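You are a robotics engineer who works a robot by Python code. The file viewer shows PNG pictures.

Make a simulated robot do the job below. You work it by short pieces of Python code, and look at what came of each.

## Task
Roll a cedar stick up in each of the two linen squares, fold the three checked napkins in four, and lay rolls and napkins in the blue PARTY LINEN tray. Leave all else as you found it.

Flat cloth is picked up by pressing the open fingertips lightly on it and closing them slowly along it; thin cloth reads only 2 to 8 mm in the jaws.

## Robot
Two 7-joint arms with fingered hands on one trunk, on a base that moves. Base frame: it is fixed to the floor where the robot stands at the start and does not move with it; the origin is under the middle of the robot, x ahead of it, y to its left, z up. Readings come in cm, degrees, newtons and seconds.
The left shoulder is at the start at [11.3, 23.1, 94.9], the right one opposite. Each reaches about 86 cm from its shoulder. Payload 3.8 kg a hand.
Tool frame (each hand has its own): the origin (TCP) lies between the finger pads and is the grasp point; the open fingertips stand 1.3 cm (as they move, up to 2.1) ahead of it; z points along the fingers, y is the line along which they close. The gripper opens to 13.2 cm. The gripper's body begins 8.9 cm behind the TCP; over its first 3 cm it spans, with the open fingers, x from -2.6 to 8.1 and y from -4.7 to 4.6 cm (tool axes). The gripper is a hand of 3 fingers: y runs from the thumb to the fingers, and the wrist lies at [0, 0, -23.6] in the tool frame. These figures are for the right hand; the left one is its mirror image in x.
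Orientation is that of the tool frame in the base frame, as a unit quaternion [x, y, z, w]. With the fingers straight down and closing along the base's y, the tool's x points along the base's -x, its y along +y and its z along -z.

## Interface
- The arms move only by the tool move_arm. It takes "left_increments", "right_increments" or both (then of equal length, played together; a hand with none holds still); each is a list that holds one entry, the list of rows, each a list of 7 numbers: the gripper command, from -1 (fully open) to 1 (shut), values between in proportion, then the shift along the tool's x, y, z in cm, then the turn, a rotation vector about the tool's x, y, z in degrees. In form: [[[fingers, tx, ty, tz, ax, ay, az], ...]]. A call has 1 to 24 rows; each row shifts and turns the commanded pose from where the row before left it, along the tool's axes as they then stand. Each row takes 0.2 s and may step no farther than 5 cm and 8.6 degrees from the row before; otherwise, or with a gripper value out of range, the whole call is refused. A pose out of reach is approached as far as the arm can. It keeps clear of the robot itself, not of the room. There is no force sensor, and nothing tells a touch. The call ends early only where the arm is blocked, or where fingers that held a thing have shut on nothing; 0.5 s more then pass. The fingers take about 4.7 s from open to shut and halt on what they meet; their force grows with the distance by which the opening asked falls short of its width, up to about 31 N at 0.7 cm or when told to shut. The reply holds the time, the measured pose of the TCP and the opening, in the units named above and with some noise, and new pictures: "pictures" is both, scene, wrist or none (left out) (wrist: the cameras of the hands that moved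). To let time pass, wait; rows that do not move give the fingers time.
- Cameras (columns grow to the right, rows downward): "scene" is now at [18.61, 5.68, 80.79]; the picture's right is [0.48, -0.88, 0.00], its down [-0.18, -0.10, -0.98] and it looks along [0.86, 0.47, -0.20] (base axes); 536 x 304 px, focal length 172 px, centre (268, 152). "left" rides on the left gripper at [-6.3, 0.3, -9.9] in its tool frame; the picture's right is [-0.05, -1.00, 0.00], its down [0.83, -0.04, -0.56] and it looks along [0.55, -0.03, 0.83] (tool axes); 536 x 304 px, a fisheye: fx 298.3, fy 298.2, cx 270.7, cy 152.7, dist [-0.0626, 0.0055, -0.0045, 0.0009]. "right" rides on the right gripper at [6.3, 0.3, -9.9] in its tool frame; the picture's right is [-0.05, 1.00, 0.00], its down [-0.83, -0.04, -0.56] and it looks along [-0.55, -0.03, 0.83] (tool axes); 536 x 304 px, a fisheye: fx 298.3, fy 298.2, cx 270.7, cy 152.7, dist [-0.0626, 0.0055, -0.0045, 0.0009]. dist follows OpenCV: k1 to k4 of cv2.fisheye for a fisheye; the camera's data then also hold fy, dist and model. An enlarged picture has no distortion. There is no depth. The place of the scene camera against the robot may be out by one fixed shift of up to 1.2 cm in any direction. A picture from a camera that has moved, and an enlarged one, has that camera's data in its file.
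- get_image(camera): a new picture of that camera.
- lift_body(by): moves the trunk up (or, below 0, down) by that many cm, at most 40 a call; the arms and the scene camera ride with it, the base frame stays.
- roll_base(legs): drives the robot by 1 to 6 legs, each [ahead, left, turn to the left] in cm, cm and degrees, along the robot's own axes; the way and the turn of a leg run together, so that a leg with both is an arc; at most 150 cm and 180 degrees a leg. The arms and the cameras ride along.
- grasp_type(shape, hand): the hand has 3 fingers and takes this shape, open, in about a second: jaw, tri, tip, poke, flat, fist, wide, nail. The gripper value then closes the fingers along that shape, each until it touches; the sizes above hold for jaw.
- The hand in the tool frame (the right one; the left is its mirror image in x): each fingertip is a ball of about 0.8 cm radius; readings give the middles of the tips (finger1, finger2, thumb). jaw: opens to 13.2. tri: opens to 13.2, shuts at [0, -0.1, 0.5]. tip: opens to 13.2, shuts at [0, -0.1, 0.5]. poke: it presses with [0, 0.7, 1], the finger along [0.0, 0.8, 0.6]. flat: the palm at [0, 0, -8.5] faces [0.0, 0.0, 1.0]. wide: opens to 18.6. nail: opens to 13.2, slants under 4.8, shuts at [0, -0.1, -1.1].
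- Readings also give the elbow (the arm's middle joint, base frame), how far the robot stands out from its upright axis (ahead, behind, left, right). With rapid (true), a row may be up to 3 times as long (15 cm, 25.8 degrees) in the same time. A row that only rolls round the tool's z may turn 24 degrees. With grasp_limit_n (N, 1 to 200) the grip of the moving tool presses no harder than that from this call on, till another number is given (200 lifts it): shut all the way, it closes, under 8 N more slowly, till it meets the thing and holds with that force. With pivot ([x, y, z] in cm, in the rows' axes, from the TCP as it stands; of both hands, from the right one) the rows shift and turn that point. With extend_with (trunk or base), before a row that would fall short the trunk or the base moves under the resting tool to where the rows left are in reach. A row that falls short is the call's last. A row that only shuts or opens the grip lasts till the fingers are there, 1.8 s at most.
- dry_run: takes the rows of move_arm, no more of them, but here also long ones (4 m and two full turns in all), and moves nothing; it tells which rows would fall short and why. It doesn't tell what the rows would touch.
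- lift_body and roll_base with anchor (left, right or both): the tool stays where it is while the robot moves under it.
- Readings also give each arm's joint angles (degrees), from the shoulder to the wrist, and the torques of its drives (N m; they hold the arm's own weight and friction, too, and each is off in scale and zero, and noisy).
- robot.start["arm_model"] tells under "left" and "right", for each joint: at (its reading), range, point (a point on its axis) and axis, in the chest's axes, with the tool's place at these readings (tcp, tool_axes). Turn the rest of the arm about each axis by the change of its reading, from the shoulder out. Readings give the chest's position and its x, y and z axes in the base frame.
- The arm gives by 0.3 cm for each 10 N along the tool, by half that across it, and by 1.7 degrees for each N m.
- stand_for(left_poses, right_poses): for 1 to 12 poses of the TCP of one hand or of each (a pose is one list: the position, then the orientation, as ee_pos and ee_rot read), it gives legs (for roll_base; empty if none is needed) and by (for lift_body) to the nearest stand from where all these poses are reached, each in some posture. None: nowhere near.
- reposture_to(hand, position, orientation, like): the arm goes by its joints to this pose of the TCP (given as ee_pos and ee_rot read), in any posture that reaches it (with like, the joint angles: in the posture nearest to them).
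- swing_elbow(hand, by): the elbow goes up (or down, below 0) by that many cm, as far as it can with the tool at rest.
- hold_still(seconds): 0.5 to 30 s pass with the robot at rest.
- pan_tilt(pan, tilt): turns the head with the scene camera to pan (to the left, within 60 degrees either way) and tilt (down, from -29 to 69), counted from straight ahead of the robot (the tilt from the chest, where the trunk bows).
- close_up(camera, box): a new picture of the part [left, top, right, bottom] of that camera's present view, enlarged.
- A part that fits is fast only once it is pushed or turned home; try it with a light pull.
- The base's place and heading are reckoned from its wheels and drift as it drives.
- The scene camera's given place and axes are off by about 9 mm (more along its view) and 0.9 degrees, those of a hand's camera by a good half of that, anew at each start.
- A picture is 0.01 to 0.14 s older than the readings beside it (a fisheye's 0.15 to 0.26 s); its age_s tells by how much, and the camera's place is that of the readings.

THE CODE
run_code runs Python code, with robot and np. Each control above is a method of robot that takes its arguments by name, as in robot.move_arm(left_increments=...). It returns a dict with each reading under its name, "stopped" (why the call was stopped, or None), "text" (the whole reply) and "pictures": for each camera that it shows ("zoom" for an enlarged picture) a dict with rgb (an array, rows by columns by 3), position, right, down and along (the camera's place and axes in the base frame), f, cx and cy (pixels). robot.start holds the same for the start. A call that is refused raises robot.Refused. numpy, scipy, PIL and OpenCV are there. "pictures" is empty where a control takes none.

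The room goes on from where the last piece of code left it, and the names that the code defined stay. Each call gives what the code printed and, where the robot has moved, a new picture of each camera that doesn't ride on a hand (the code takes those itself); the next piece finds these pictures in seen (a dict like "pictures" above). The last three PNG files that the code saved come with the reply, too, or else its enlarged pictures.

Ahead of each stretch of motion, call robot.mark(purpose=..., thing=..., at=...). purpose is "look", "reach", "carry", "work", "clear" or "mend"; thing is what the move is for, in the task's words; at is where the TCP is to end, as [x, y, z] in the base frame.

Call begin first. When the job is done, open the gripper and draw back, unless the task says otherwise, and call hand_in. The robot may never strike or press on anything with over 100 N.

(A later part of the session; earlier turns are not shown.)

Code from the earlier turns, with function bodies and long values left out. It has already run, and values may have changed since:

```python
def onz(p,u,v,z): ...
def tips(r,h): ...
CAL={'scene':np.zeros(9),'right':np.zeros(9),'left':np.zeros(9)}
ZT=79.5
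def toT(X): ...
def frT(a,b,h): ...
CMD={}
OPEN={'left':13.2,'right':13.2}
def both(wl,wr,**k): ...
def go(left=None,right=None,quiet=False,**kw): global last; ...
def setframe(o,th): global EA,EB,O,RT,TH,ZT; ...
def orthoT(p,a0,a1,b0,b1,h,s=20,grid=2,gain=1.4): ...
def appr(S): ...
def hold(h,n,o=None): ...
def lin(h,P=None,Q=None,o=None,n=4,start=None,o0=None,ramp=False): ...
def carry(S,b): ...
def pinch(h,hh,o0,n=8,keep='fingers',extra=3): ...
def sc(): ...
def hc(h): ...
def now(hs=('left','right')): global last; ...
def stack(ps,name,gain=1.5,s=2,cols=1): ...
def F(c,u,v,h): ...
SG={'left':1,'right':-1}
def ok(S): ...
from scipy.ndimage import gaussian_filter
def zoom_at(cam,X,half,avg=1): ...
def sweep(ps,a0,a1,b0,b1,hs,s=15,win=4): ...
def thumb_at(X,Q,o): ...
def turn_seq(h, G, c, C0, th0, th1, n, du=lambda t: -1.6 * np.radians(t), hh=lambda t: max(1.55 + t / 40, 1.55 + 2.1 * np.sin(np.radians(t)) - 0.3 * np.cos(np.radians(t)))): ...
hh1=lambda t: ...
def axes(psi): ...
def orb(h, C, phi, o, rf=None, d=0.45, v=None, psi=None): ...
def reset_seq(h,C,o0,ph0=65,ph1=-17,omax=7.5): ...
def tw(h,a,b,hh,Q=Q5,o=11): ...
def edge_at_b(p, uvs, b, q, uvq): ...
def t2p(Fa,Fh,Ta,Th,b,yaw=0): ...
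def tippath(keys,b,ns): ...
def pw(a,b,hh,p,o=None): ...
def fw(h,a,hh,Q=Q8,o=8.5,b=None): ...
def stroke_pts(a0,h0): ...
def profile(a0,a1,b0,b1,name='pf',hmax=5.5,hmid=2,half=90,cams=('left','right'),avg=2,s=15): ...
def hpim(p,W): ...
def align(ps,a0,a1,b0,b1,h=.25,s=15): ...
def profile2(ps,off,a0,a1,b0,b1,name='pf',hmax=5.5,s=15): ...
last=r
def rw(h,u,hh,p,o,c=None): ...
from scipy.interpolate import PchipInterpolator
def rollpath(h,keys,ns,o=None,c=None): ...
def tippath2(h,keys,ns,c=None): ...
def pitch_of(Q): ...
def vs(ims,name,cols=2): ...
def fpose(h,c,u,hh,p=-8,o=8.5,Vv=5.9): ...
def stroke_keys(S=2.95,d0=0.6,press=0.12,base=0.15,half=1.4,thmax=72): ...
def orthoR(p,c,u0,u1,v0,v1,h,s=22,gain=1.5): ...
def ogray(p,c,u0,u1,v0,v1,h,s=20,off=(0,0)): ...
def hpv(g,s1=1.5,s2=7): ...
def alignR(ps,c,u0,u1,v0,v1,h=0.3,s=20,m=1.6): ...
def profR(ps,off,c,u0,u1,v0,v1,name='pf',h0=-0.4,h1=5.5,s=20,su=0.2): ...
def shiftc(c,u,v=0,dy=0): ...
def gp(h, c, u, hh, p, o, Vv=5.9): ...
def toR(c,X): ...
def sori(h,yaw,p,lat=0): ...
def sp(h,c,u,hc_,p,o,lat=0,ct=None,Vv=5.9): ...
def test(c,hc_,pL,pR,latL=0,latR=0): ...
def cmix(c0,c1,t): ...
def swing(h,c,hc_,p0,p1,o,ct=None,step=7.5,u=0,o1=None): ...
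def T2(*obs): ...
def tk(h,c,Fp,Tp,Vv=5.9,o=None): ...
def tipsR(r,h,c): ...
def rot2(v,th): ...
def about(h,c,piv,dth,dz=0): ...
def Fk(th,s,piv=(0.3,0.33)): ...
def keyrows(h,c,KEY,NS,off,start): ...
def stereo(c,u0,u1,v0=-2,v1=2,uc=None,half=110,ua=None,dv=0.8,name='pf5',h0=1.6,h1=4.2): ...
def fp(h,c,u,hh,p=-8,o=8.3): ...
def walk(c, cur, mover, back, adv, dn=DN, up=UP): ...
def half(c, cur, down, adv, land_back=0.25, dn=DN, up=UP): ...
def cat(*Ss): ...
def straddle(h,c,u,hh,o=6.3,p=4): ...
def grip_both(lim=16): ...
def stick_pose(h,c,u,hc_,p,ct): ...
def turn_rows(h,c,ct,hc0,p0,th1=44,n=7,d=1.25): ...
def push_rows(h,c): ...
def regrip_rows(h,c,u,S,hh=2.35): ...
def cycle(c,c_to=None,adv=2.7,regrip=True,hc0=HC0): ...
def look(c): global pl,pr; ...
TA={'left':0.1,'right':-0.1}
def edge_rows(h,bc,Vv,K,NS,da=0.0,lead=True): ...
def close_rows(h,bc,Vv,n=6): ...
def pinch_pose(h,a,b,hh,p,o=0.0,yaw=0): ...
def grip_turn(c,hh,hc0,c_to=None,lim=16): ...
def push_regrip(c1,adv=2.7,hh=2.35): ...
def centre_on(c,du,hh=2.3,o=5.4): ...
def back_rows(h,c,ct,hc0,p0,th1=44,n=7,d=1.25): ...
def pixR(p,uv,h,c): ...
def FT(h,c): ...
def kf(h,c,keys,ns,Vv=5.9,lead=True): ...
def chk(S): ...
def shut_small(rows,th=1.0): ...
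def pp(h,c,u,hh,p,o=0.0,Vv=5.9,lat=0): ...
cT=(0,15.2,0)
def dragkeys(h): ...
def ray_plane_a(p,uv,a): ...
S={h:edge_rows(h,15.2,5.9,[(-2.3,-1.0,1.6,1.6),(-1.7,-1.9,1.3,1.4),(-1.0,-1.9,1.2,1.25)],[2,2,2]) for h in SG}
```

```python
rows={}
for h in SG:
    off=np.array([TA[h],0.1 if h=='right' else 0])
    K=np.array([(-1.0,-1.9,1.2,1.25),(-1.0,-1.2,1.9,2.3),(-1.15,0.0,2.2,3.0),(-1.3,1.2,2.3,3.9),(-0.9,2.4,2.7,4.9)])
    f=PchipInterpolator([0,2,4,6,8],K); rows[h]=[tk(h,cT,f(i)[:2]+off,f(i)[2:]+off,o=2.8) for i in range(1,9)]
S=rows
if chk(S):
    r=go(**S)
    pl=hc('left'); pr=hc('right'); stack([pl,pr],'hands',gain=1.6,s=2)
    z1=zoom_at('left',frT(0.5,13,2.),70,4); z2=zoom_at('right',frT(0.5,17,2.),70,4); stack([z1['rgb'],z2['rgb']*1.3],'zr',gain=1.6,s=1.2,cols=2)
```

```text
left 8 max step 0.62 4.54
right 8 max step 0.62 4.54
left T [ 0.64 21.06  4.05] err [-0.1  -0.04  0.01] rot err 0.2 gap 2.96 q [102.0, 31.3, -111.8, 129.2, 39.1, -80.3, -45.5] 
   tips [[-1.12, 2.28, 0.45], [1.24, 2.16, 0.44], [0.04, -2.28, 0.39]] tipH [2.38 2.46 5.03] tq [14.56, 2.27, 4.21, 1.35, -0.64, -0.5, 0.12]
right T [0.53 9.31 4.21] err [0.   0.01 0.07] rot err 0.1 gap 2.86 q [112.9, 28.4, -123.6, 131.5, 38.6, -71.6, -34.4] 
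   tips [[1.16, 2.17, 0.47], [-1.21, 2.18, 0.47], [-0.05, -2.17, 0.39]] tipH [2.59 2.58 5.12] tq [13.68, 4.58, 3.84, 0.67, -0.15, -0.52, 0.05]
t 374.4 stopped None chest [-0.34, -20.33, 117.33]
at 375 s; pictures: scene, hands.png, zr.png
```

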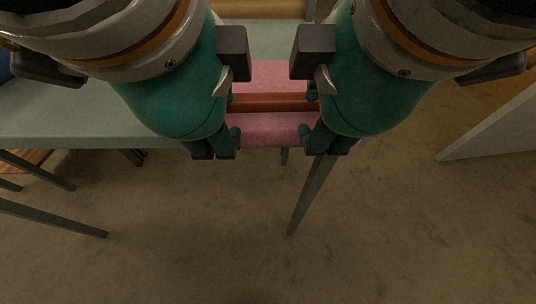

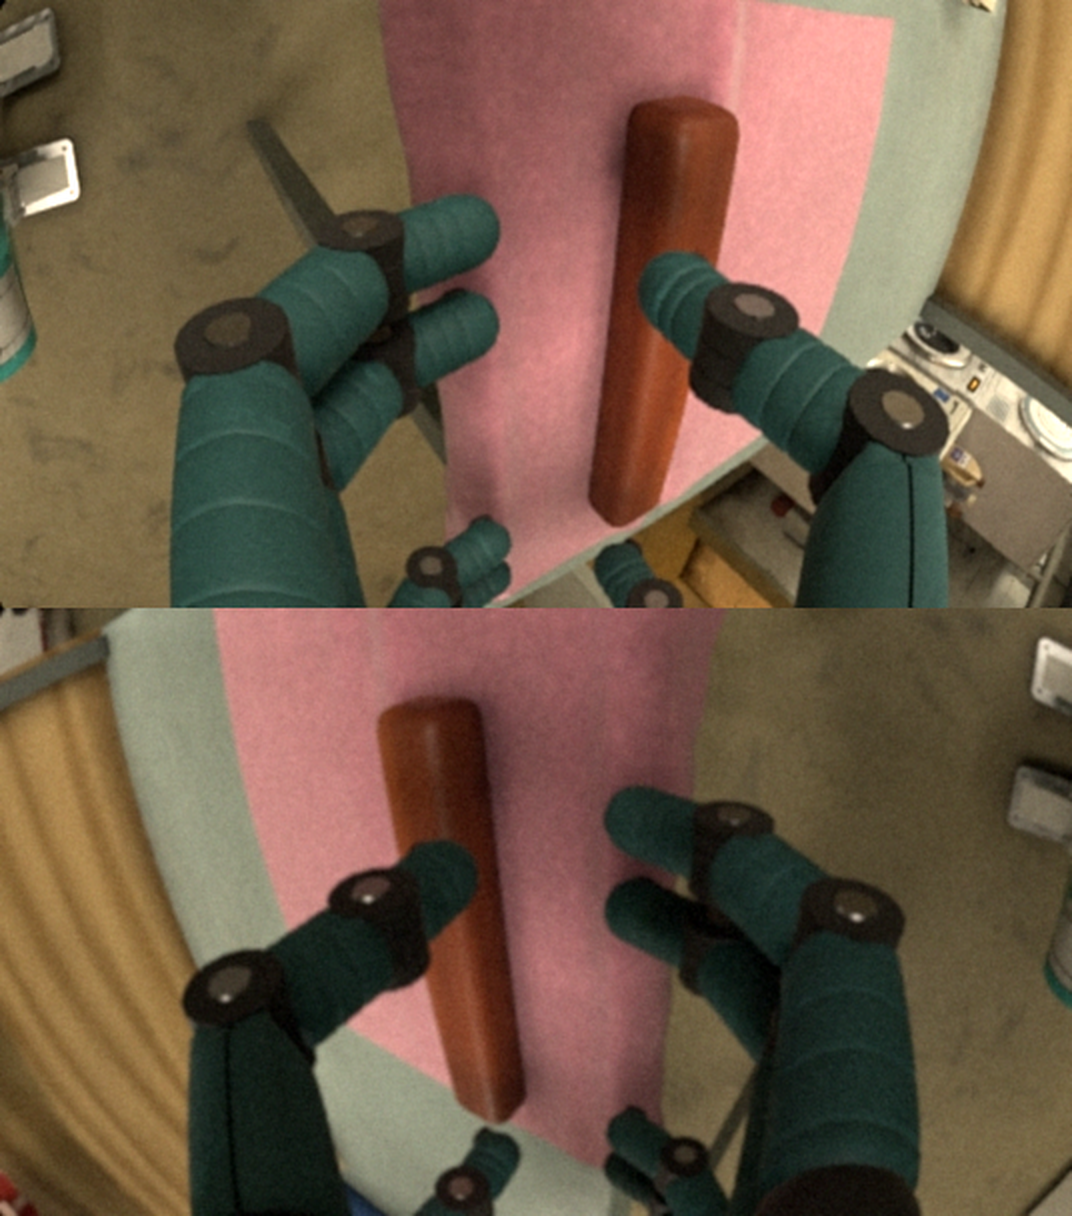

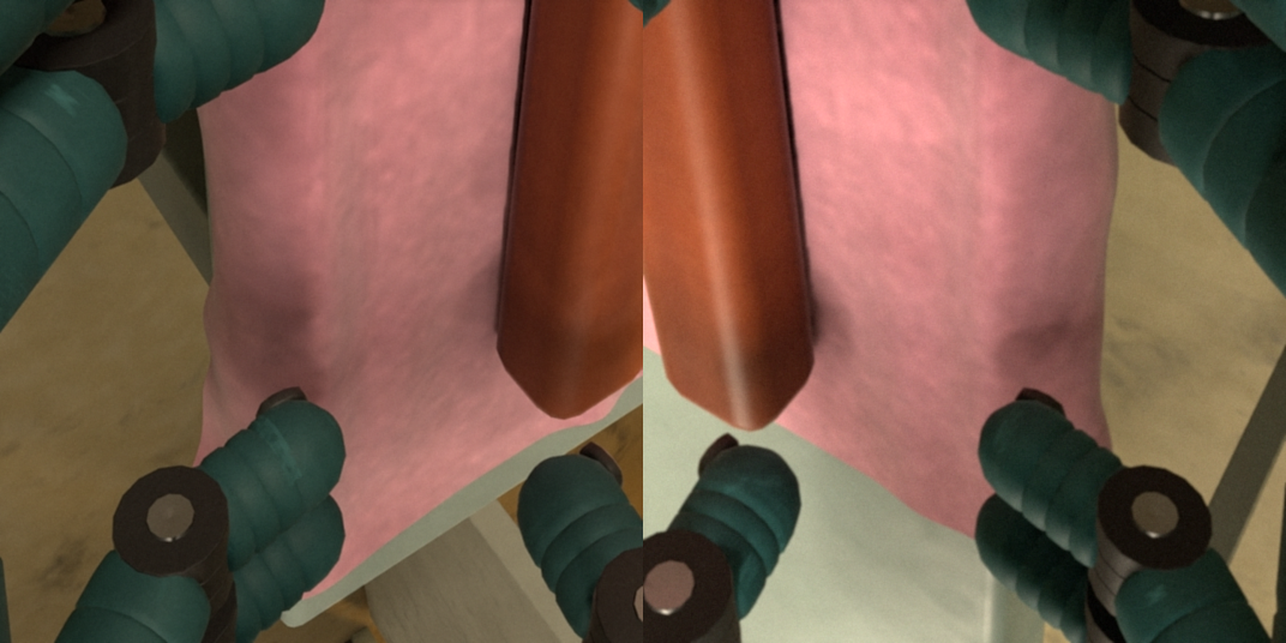

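```python
z=zoom_at('scene',frT(0,42,-1),25,4); stack([z],'s1',gain=1.6,s=1.5)
col=z['rgb'][:,250:290].mean((1,2)); g=np.gradient(gaussian_filter(col,1.5))
idx=[i for i in range(5,len(g)-5) if g[i]==g[i-4:i+5].min() and g[i]<-0.6]
print([(i,round(float(g[i]),1),ray_plane_a(z,(270,i),0.0).tolist(),np.round(toT(onz(z,270,i,ZT)),2).tolist()) for i in idx])
z2=zoom_at('left',frT(0,2,-1),30,4); stack([z2],'zl',gain=1.8,s=1.5)
```

```text
[(129, -2.8, [0.0, 41.34, -0.14], [-0.13, 41.15, 0.0]), (139, -3.1, [0.0, 41.63, -0.49], [-0.44, 40.96, 0.0]), (204, -7.7, [0.0, 43.69, -2.98], [-2.35, 39.78, 0.0])]
at 375 s; pictures: s1.png, zl.png
```

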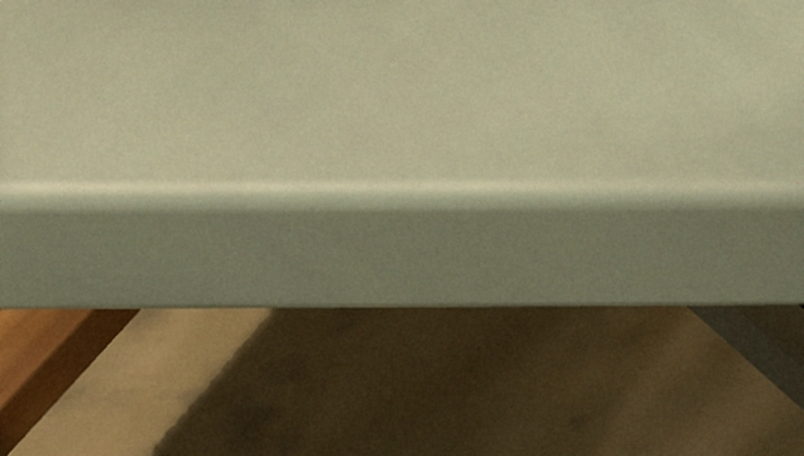

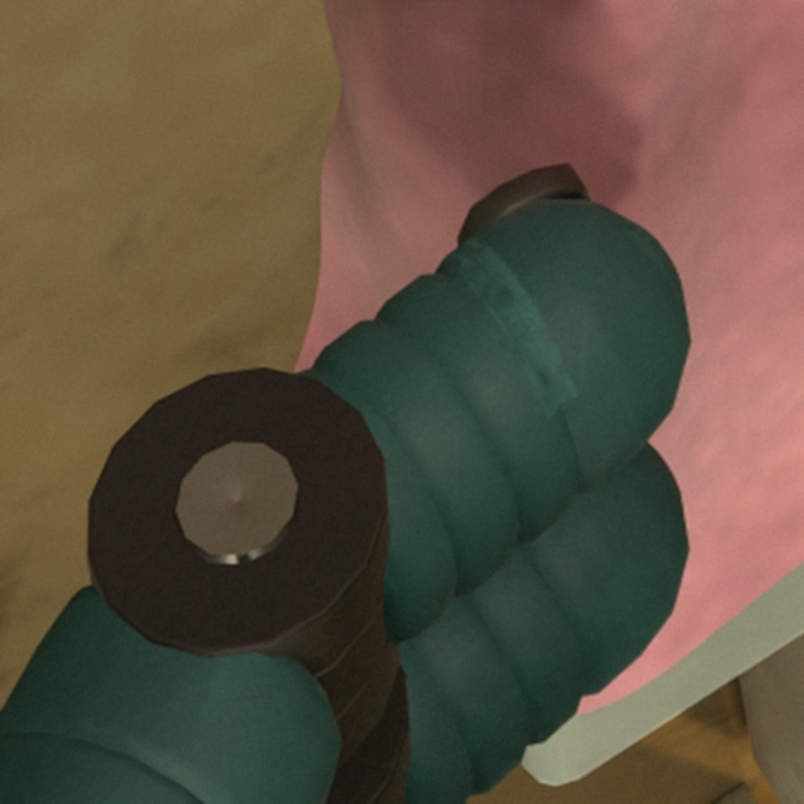

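```python
print('corner from left cam',np.round(toT(onz(z2,535/1.5,775/1.5,ZT-0.3)),2), 'cam',toT(z2['position']))
z3=zoom_at('right',frT(0,34,-1),30,4); stack([z3],'zr',gain=2.0,s=1.5)
z4=zoom_at('left',frT(0,30,-1),30,4); stack([z4],'zl',gain=2.0,s=1.5)
for h in SG: print(h,np.round(toT(tips(last,h)),2).tolist())
```

```text
corner from left cam [ 0.73 -0.81 -0.3 ] cam [-5.74 27.37 11.64]
left [[-0.98, 22.18, 2.38], [-0.89, 19.82, 2.46], [2.73, 21.01, 5.03]]
right [[-0.98, 8.15, 2.59], [-0.99, 10.52, 2.58], [2.54, 9.36, 5.12]]
at 375 s; pictures: zr.png, zl.png
```

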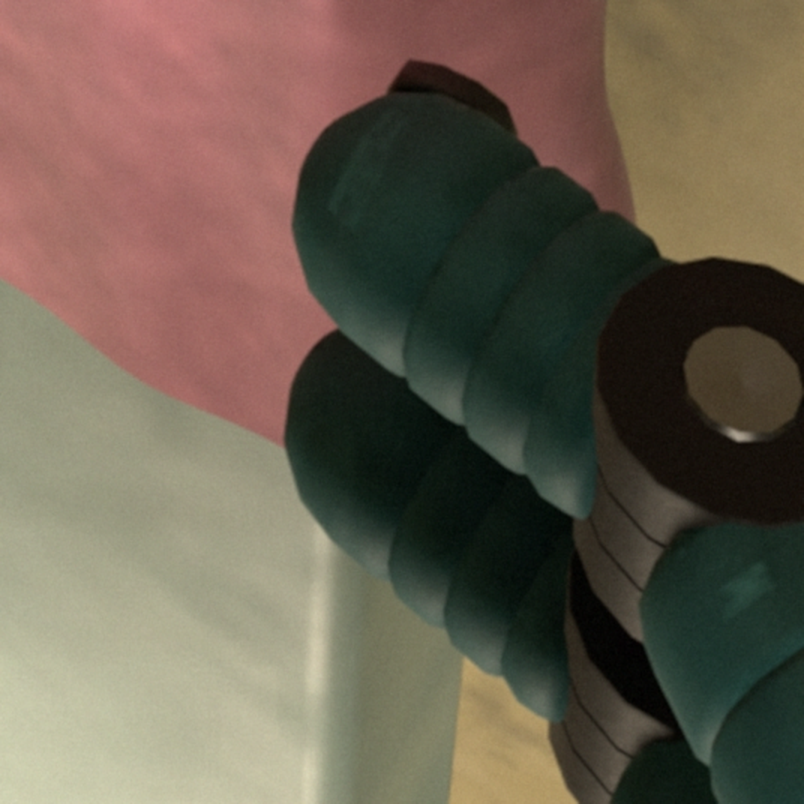

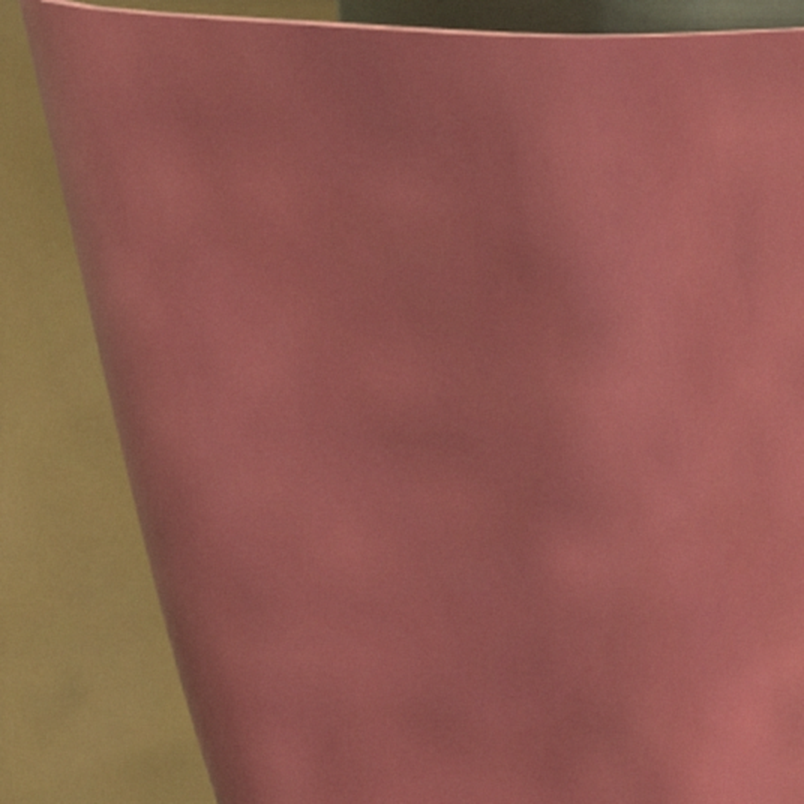

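```python
print('right top',[np.round(toT(onz(z3,325/1.5,740/1.5,ZT+h)),2) for h in(-0.1,)],'low',[np.round(toT(onz(z3,456/1.5,740/1.5,ZT+h)),2) for h in(-2.4,-2.8)],toT(z3['position']))
print('left low',[np.round(toT(onz(z4,340/1.5,10/1.5,ZT+h)),2) for h in(-2.4,-2.8)])
z5=zoom_at('left',frT(1,30,0),45,4); stack([z5],'zl',gain=2.0,s=1.5)
print(CAL)
```

```text
right top [array([ 0.48, 31.98, -0.1 ])] low [array([ 0.07, 35.44, -2.4 ]), array([ 0.22, 36.29, -2.8 ])] [-5.78  2.71 12.99]
left low [array([ 0.44, 26.24, -2.4 ]), array([ 0.62, 26.21, -2.8 ])]
{'scene': array([-1.1 ,  0.9 ,  0.17,  0.23,  0.41,  1.43,  0.12, -0.31, -0.53]), 'right': array([-0.73,  0.28, -0.14,  0.03,  0.14, -0.99,  0.01, -0.08,  0.08]), 'left': array([-0.67, -0.09,  0.3 , -0.59, -0.06, -0.03, -0.02,  0.06, -0.03])}
at 375 s; pictures: zl.png
```

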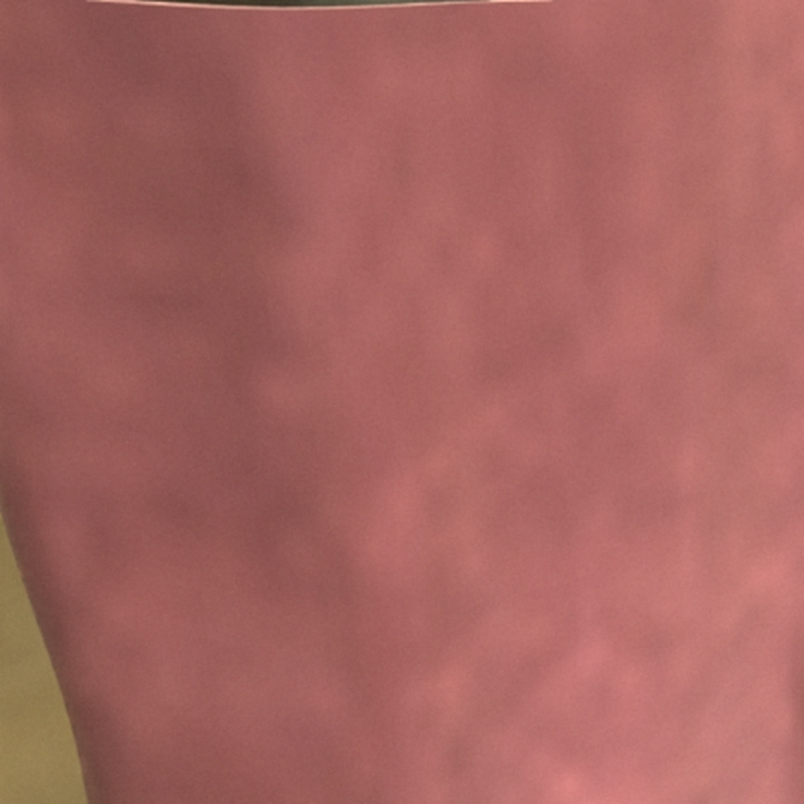

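```python
TA={'left':0.8,'right':0.45}   # the face lies at -0.2 + TA
KE2=[(-3.4,0.6,2.2,3.9),(-3.6,-2.6,2.2,2.7),(-2.2,-4.0,2.4,2.2),(-0.9,-3.9,2.6,2.2),(-1.0,-2.8,2.5,2.0),(-1.05,-1.9,2.4,1.9)]
S={h:edge_rows(h,15.2,5.9,KE2,[4,4,3,2,2,1]) for h in SG}
if chk(S):
    r=go(**S)
    pl=hc('left'); pr=hc('right'); stack([pl,pr],'hands',gain=1.6,s=2)
    z1=zoom_at('left',frT(0.,13,-1.),70,4); z2=zoom_at('right',frT(0.,17,-1.),70,4); stack([z1['rgb'],z2['rgb']*1.3],'zr',gain=1.6,s=1.2,cols=2)
```

```text
left 16 max step 0.62 6.14
right 16 max step 0.62 5.96
left T [ 1.01 21.08  0.27] err [-0.12 -0.02 -0.05] rot err 0.3 gap 3.7 q [95.1, 22.0, -120.4, 124.8, 22.4, -93.0, -35.9] 
   tips [[-1.23, 2.72, 0.45], [1.24, 2.69, 0.55], [0.01, -2.68, 0.37]] tipH [-2.05 -2.09  2.01] tq [14.58, 1.85, 4.12, 1.82, -0.66, -0.69, 0.13]
right T [0.71 9.3  0.44] err [-0.06 -0.    0.08] rot err 0.1 gap 4.2 q [103.3, 17.6, -129.9, 127.2, 24.6, -89.7, -23.5] 
   tips [[1.19, 2.98, 0.54], [-1.2, 3.06, 0.45], [0.01, -2.7, 0.37]] tipH [-2.15 -2.15  2.21] tq [13.31, 4.09, 3.01, 1.55, -0.31, -0.75, 0.07]
t 378.5 stopped None chest [-0.32, -20.32, 117.3]
at 379 s; pictures: scene, hands.png, zr.png
```

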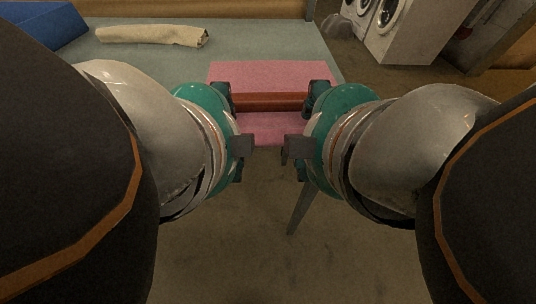

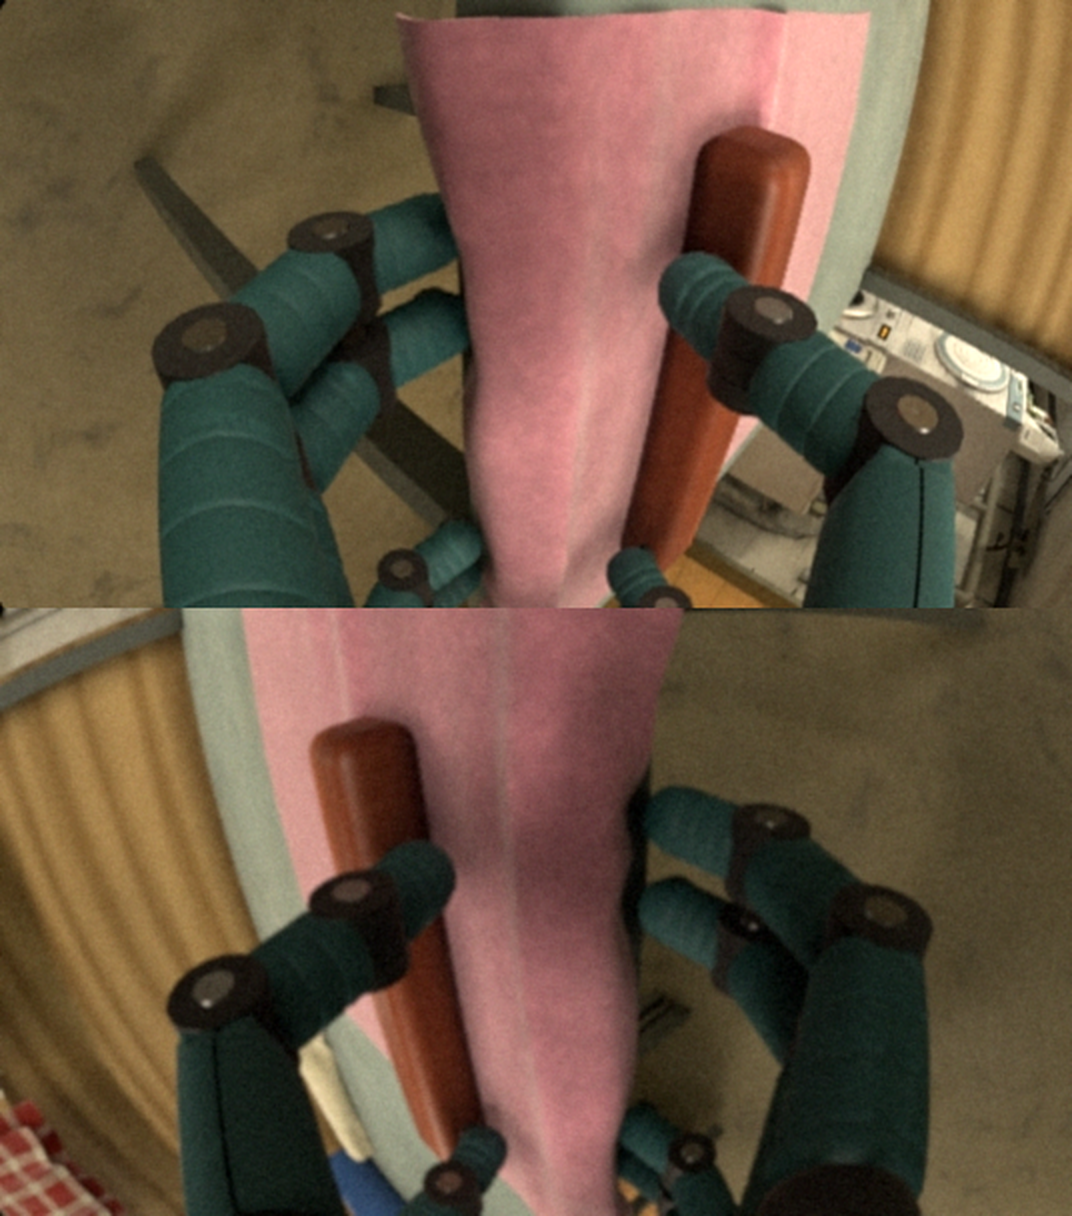

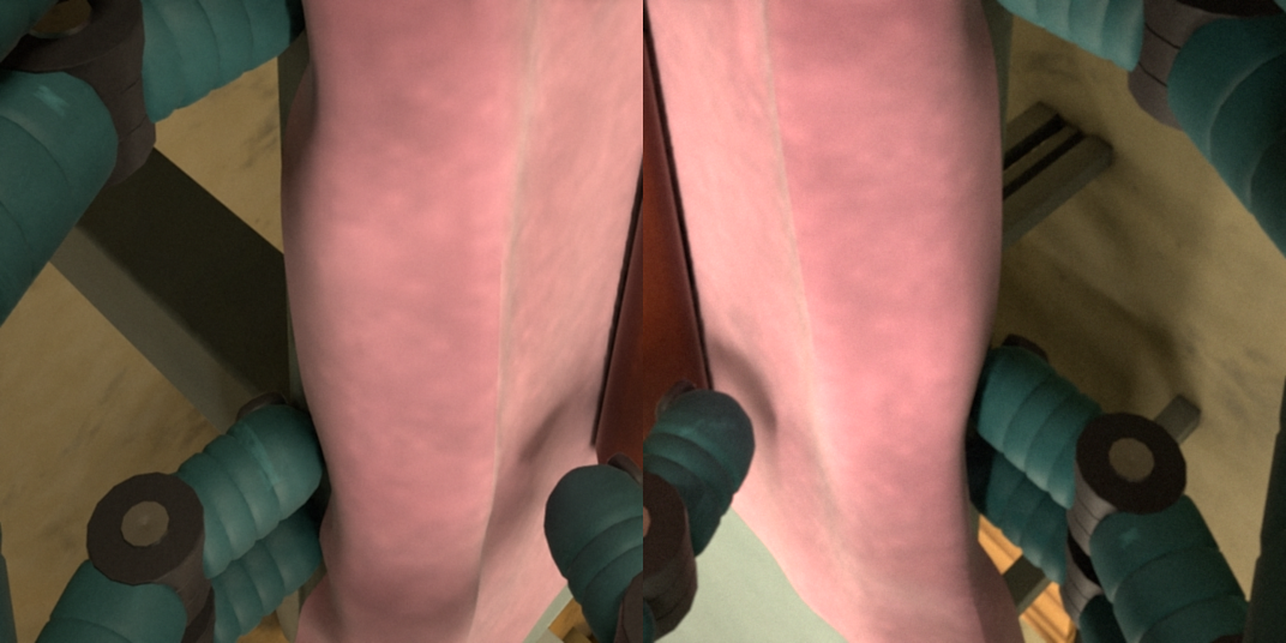

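```python
S={h:edge_rows(h,15.2,5.9,[(-0.95,-1.2,2.4,2.0),(-1.15,-0.4,2.2,1.9)],[2,2]) for h in SG}
if chk(S):
    r=go(**S)
    pl=hc('left'); pr=hc('right'); stack([pl,pr],'hands',gain=1.6,s=2)
    z1=zoom_at('left',frT(0.,13,0.),70,4); z2=zoom_at('right',frT(0.,17,0.),70,4); stack([z1['rgb'],z2['rgb']*1.3],'zr',gain=1.6,s=1.2,cols=2)
```

```text
left 4 max step 0.24 5.09
right 4 max step 0.23 4.77
left T [ 0.96 21.11  1.15] err [-0.1   0.01  0.01] rot err 0.2 gap 2.48 q [99.5, 29.5, -114.5, 125.7, 35.8, -78.4, -44.8] 
   tips [[-1.17, 1.9, 0.47], [1.23, 1.95, 0.41], [-0.02, -1.72, 0.26]] tipH [-0.31 -0.29  1.91] tq [14.93, 3.02, 4.51, 1.29, -0.63, -0.57, 0.07]
right T [0.7  9.28 1.24] err [ 0.   -0.02  0.06] rot err 0.2 gap 2.68 q [109.7, 25.2, -126.4, 128.2, 34.5, -71.9, -31.5] 
   tips [[1.27, 2.16, 0.54], [-1.22, 2.12, 0.58], [0.04, -1.72, 0.21]] tipH [-0.45 -0.46  2.07] tq [14.16, 4.63, 3.58, 0.29, -0.29, -0.66, 0.01]
t 380.1 stopped None chest [-0.31, -20.33, 117.28]
at 380 s; pictures: scene, hands.png, zr.png
```

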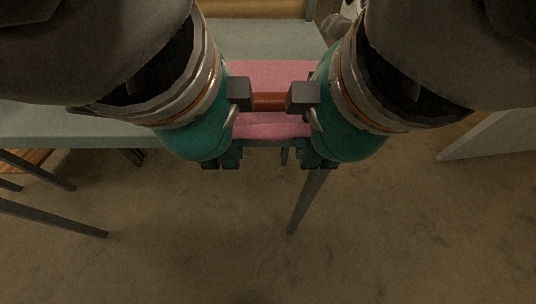

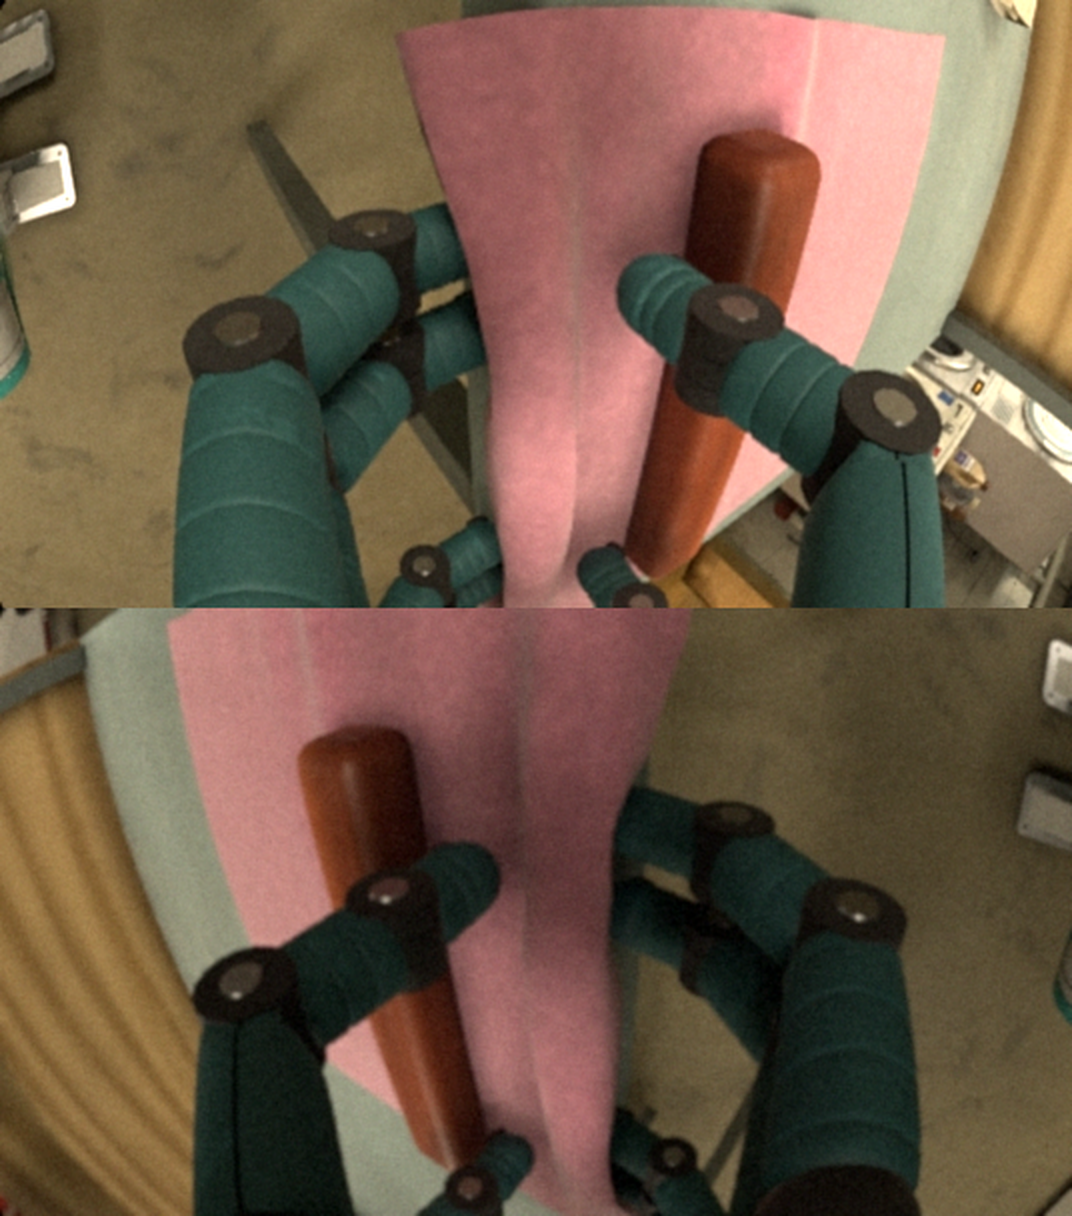

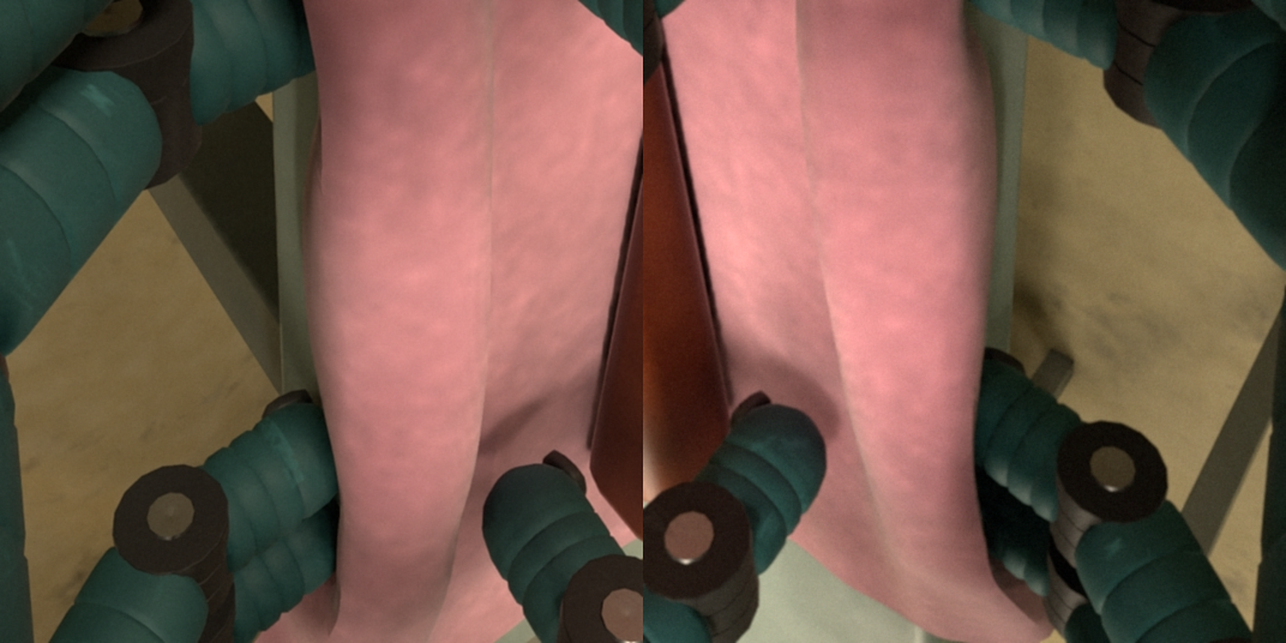

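```python
robot.mark(purpose='work',thing='pink linen square',at=frT(7,15.2,4.2).tolist())
def pz(h,a,hh,p,o=0.0,bc=15.2,Vv=5.9): return pinch_pose(h,a,bc+SG[h]*Vv,hh,p,o)
S={h:edge_rows(h,15.2,5.9,[(-1.45,0.1,0.9,2.6)],[2]) for h in SG}
S2={h:lin(h,*pz(h,-0.9,1.3,44)[:2],o=0.0,n=3,start=S[h][-1][:2])+[pz(h,-0.9,1.3,44)] for h in SG}
S=cat(S,S2)
if chk(S):
    r=go(**S,grasp_limit_n=12)
    S=both([pz('left',0.3,3.3,36)],[pz('right',0.3,3.3,36)],v=1.2); r=go(**S,quiet=True)
    pl=hc('left'); pr=hc('right'); stack([pl,pr],'hands',gain=1.6,s=2)
    z1=zoom_at('left',frT(1.,13,3.),70,4); z2=zoom_at('right',frT(1.,17,3.),70,4); stack([z1['rgb'],z2['rgb']*1.3],'zr',gain=1.6,s=1.2,cols=2)
```

```text
left 6 max step 0.64 7.35
right 6 max step 0.62 8.45
left T [-0.53 21.06  1.71] err [-0.08 -0.04  0.05] rot err 0.4 gap 0.0 q [96.8, 23.7, -117.7, 128.9, 26.6, -92.5, -36.7] 
   tips [[-1.23, 0.59, 0.64], [1.19, 0.7, 0.71], [0.03, -0.65, 0.54]] tipH [0.84 0.72 1.78] tq [14.04, 2.49, 3.82, 1.68, -0.37, -0.55, 0.05]
right T [-0.76  9.33  1.87] err [0.04 0.03 0.11] rot err 0.2 gap 0.0 q [106.5, 19.7, -127.5, 131.4, 28.9, -86.8, -24.4] 
   tips [[1.15, 0.8, 0.61], [-1.24, 0.84, 0.61], [-0.05, -0.56, 0.57]] tipH [0.87 0.85 1.85] tq [12.76, 3.79, 2.99, 1.01, -0.11, -0.59, 0.03]
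t 382.1 stopped None chest [-0.29, -20.32, 117.28]
at 383 s; pictures: scene, hands.png, zr.png
```

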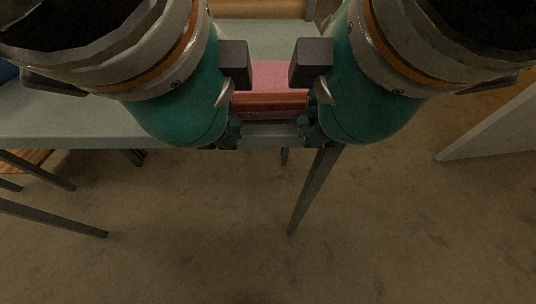

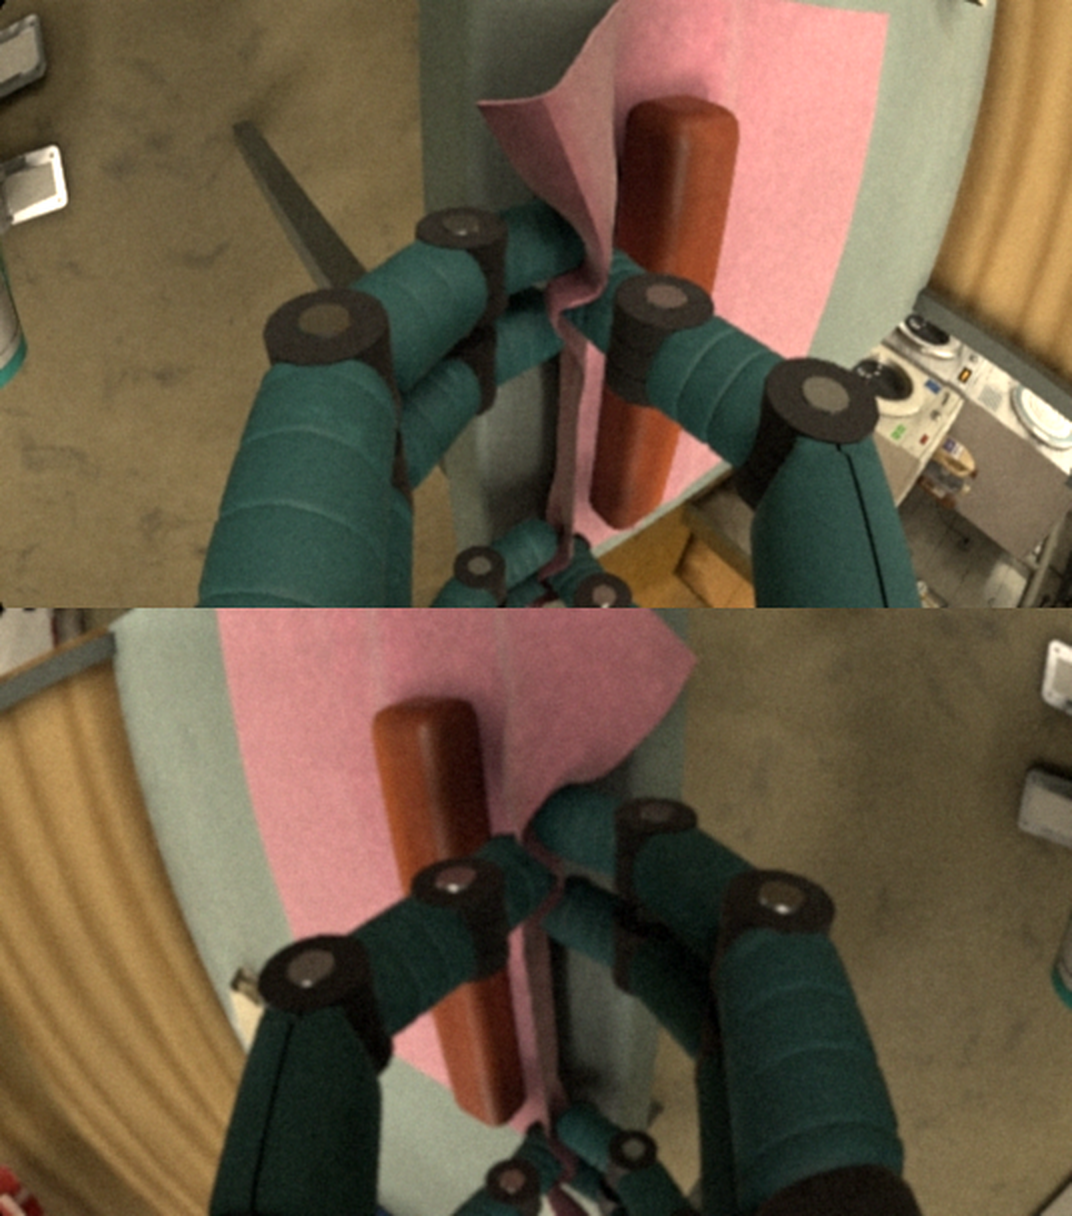

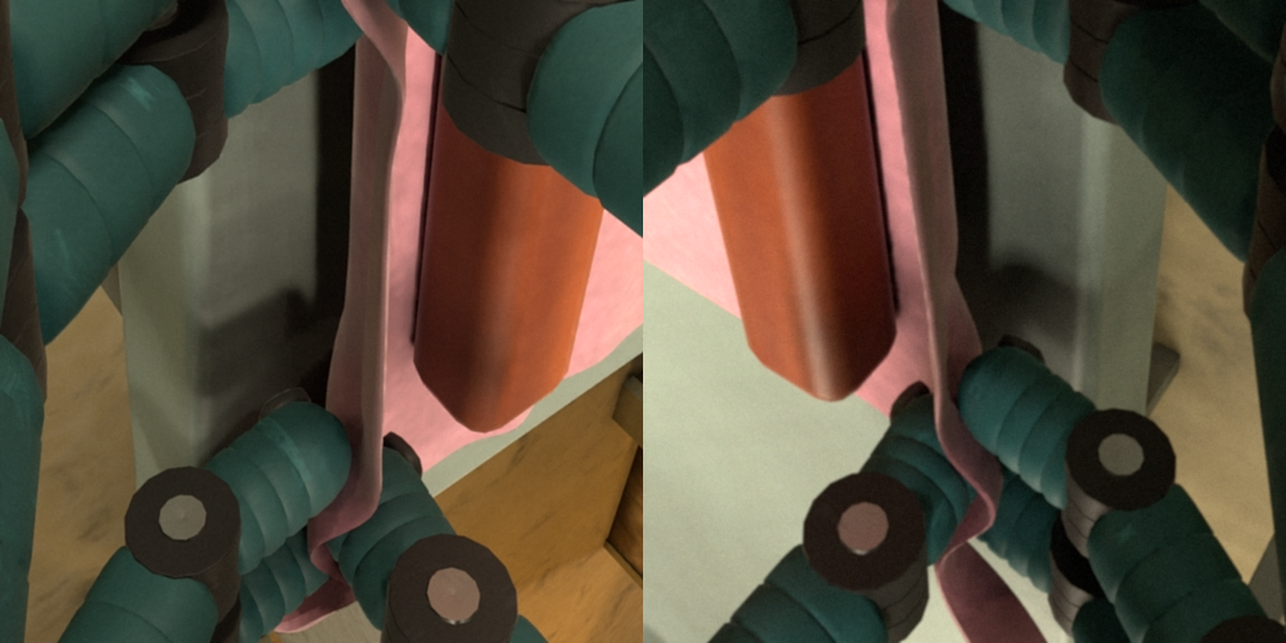

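```python
def W(h): return [pz(h,a-0.8,hh,p) for a,hh,p in[(2.0,5.0,26),(4.2,6.0,12),(6.5,5.8,-5),(7.9,4.8,-18),(8.2,4.1,-24)]]
S=both(W('left'),W('right'),v=1.4)
if chk(S):
    r=go(**S)
    cF=(6.3,15.2,0); look(cF)
    p=zoom_at('scene',frT(5,15,2),60,3); stack([p],'s1',gain=1.5,s=1.6)
```

```text
left 11 max step 1.27 6.49
right 11 max step 1.27 6.49
left T [ 8.3  21.06  4.57] err [-0.1  -0.04  0.01] rot err 0.2 gap 0.0 q [96.5, 27.2, -97.2, 62.2, 119.8, -82.9, -132.3] 
   tips [[-1.22, 0.35, 0.43], [1.2, 0.62, 0.7], [0.04, -0.54, 0.44]] tipH [4.31 4.19 3.95] tq [19.03, 4.83, 4.22, -0.16, -0.24, -0.55, 0.15]
right T [8.1  9.36 4.76] err [0.04 0.06 0.1 ] rot err 0.3 gap 0.0 q [102.6, 28.9, -109.8, 65.3, 130.7, -76.8, -136.8] 
   tips [[1.21, 0.57, 0.65], [-1.25, 0.6, 0.6], [0.04, -0.51, 0.51]] tipH [4.4  4.46 4.09] tq [18.26, 6.42, 3.72, -2.4, -0.19, -0.49, 0.15]
t 386.0 stopped None chest [-0.3, -20.32, 117.3]
at 387 s; pictures: scene, hands.png, ort.png, s1.png
```

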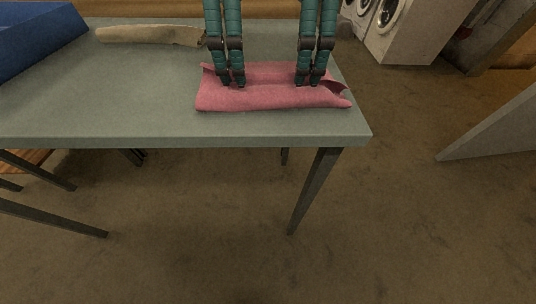

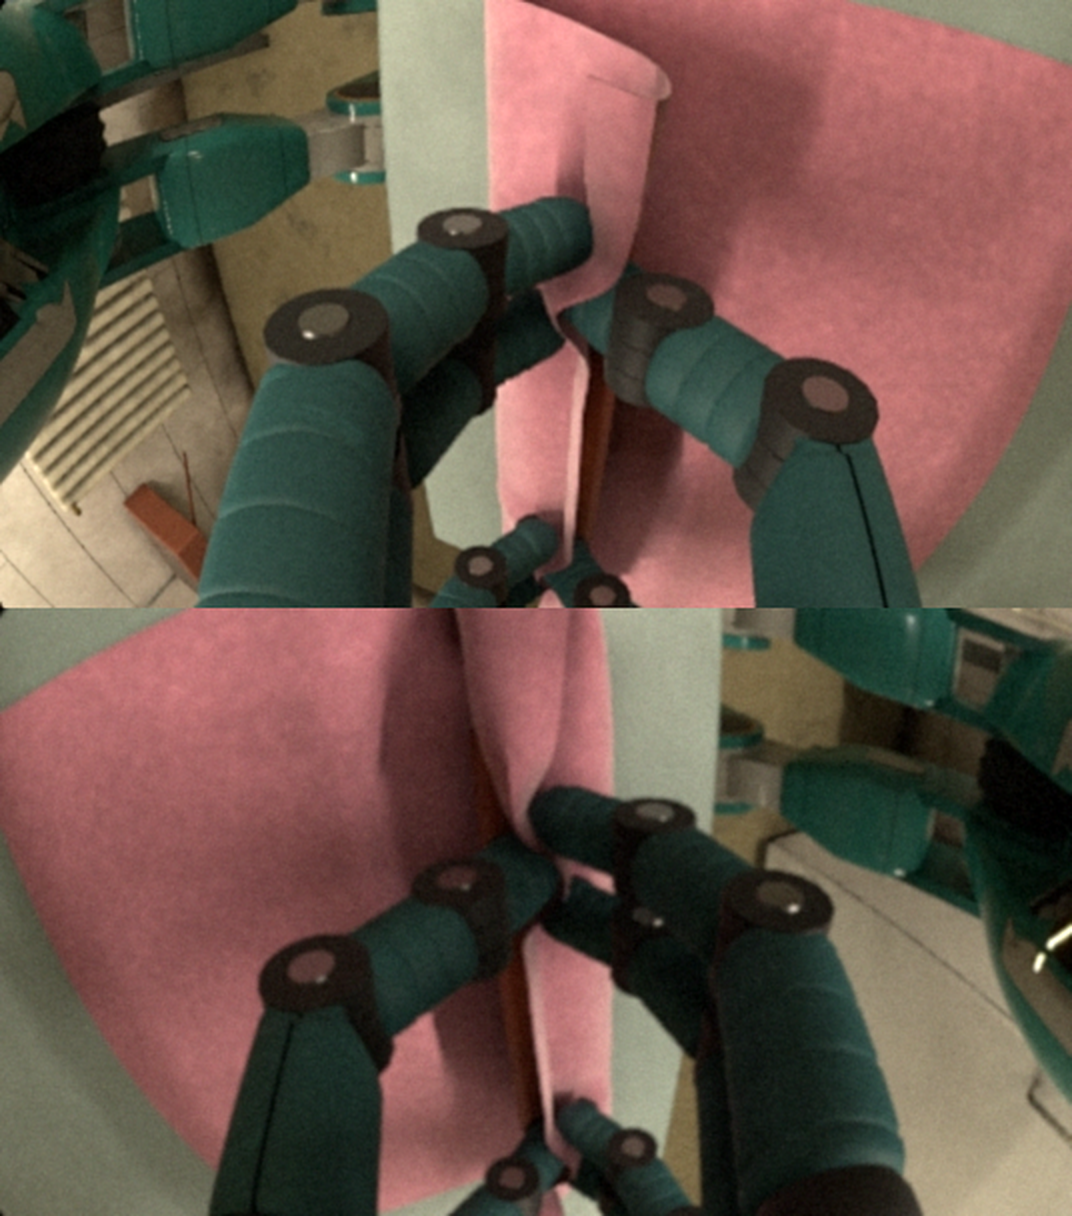

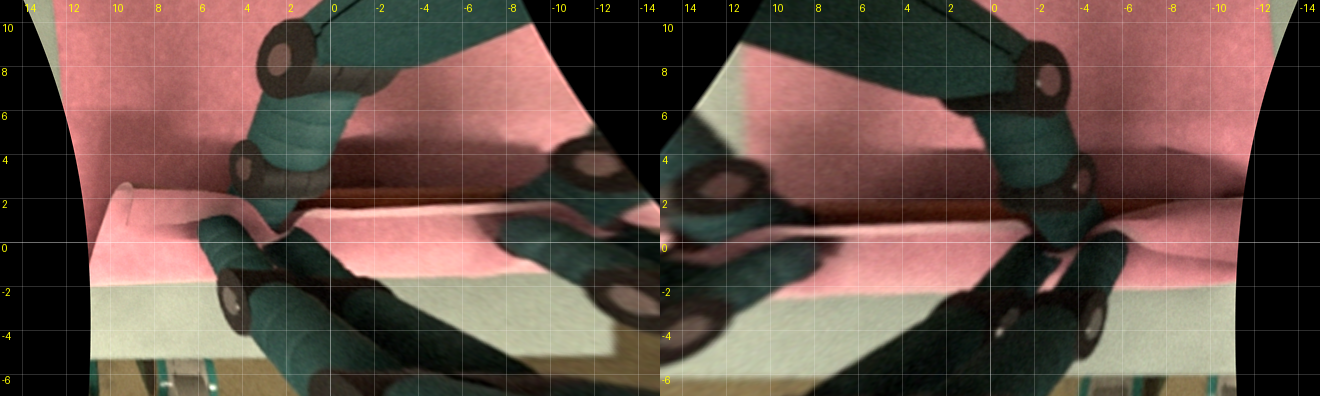

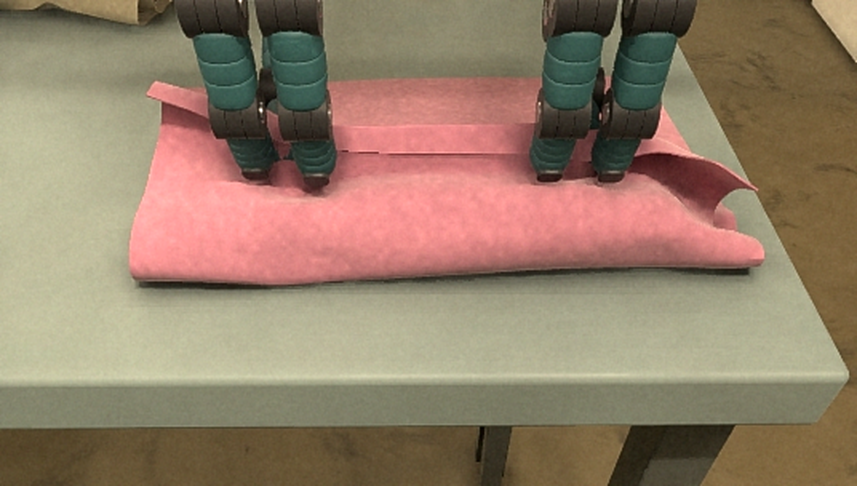

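```python
S={}
for h in SG:
    r1=[pz(h,8.6-0.8,3.95,-24)]
    sv=(CMD[h],OPEN[h]); CMD[h]=r1[-1][:2]
    r2=kf(h,cF,[(2.0,4.15,5.3,2.8),(3.2,3.55,7.4,2.3),(2.6,4.8,7.5,4.4),(-2.3,4.5,4.4,5.0)],[3,3,2,4])
    CMD[h],OPEN[h]=sv
    S[h]=r1+[(P,Q,max(o,1.4)) for P,Q,o in r2]
if chk(S):
    r=go(**S)
    look(cF)
    p=zoom_at('scene',frT(5,15,2),60,3); stack([p],'s1',gain=1.5,s=1.6)
```

```text
left 13 max step 1.49 6.7
right 13 max step 1.49 6.7
left T [ 7.2  21.06  5.25] err [-0.12 -0.04  0.03] rot err 0.3 gap 5.0 q [106.9, 38.0, -106.6, 100.1, 91.8, -57.4, -97.5] 
   tips [[-1.2, 3.2, 0.49], [1.17, 3.32, 0.52], [0.0, -3.43, 0.39]] tipH [4.51 4.48 5.12] tq [16.35, 3.35, 5.25, 0.12, -0.25, -0.13, 0.1]
right T [7.06 9.28 5.56] err [-0.   -0.02  0.06] rot err 0.3 gap 5.0 q [118.8, 35.7, -123.0, 102.1, 102.5, -43.8, -100.5] 
   tips [[1.19, 3.34, 0.57], [-1.18, 3.32, 0.53], [0.05, -3.45, 0.35]] tipH [4.75 4.78 5.46] tq [15.25, 4.6, 4.51, -2.62, 0.02, -0.1, 0.01]
t 389.7 stopped None chest [-0.29, -20.32, 117.3]
at 390 s; pictures: scene, hands.png, ort.png, s1.png
```

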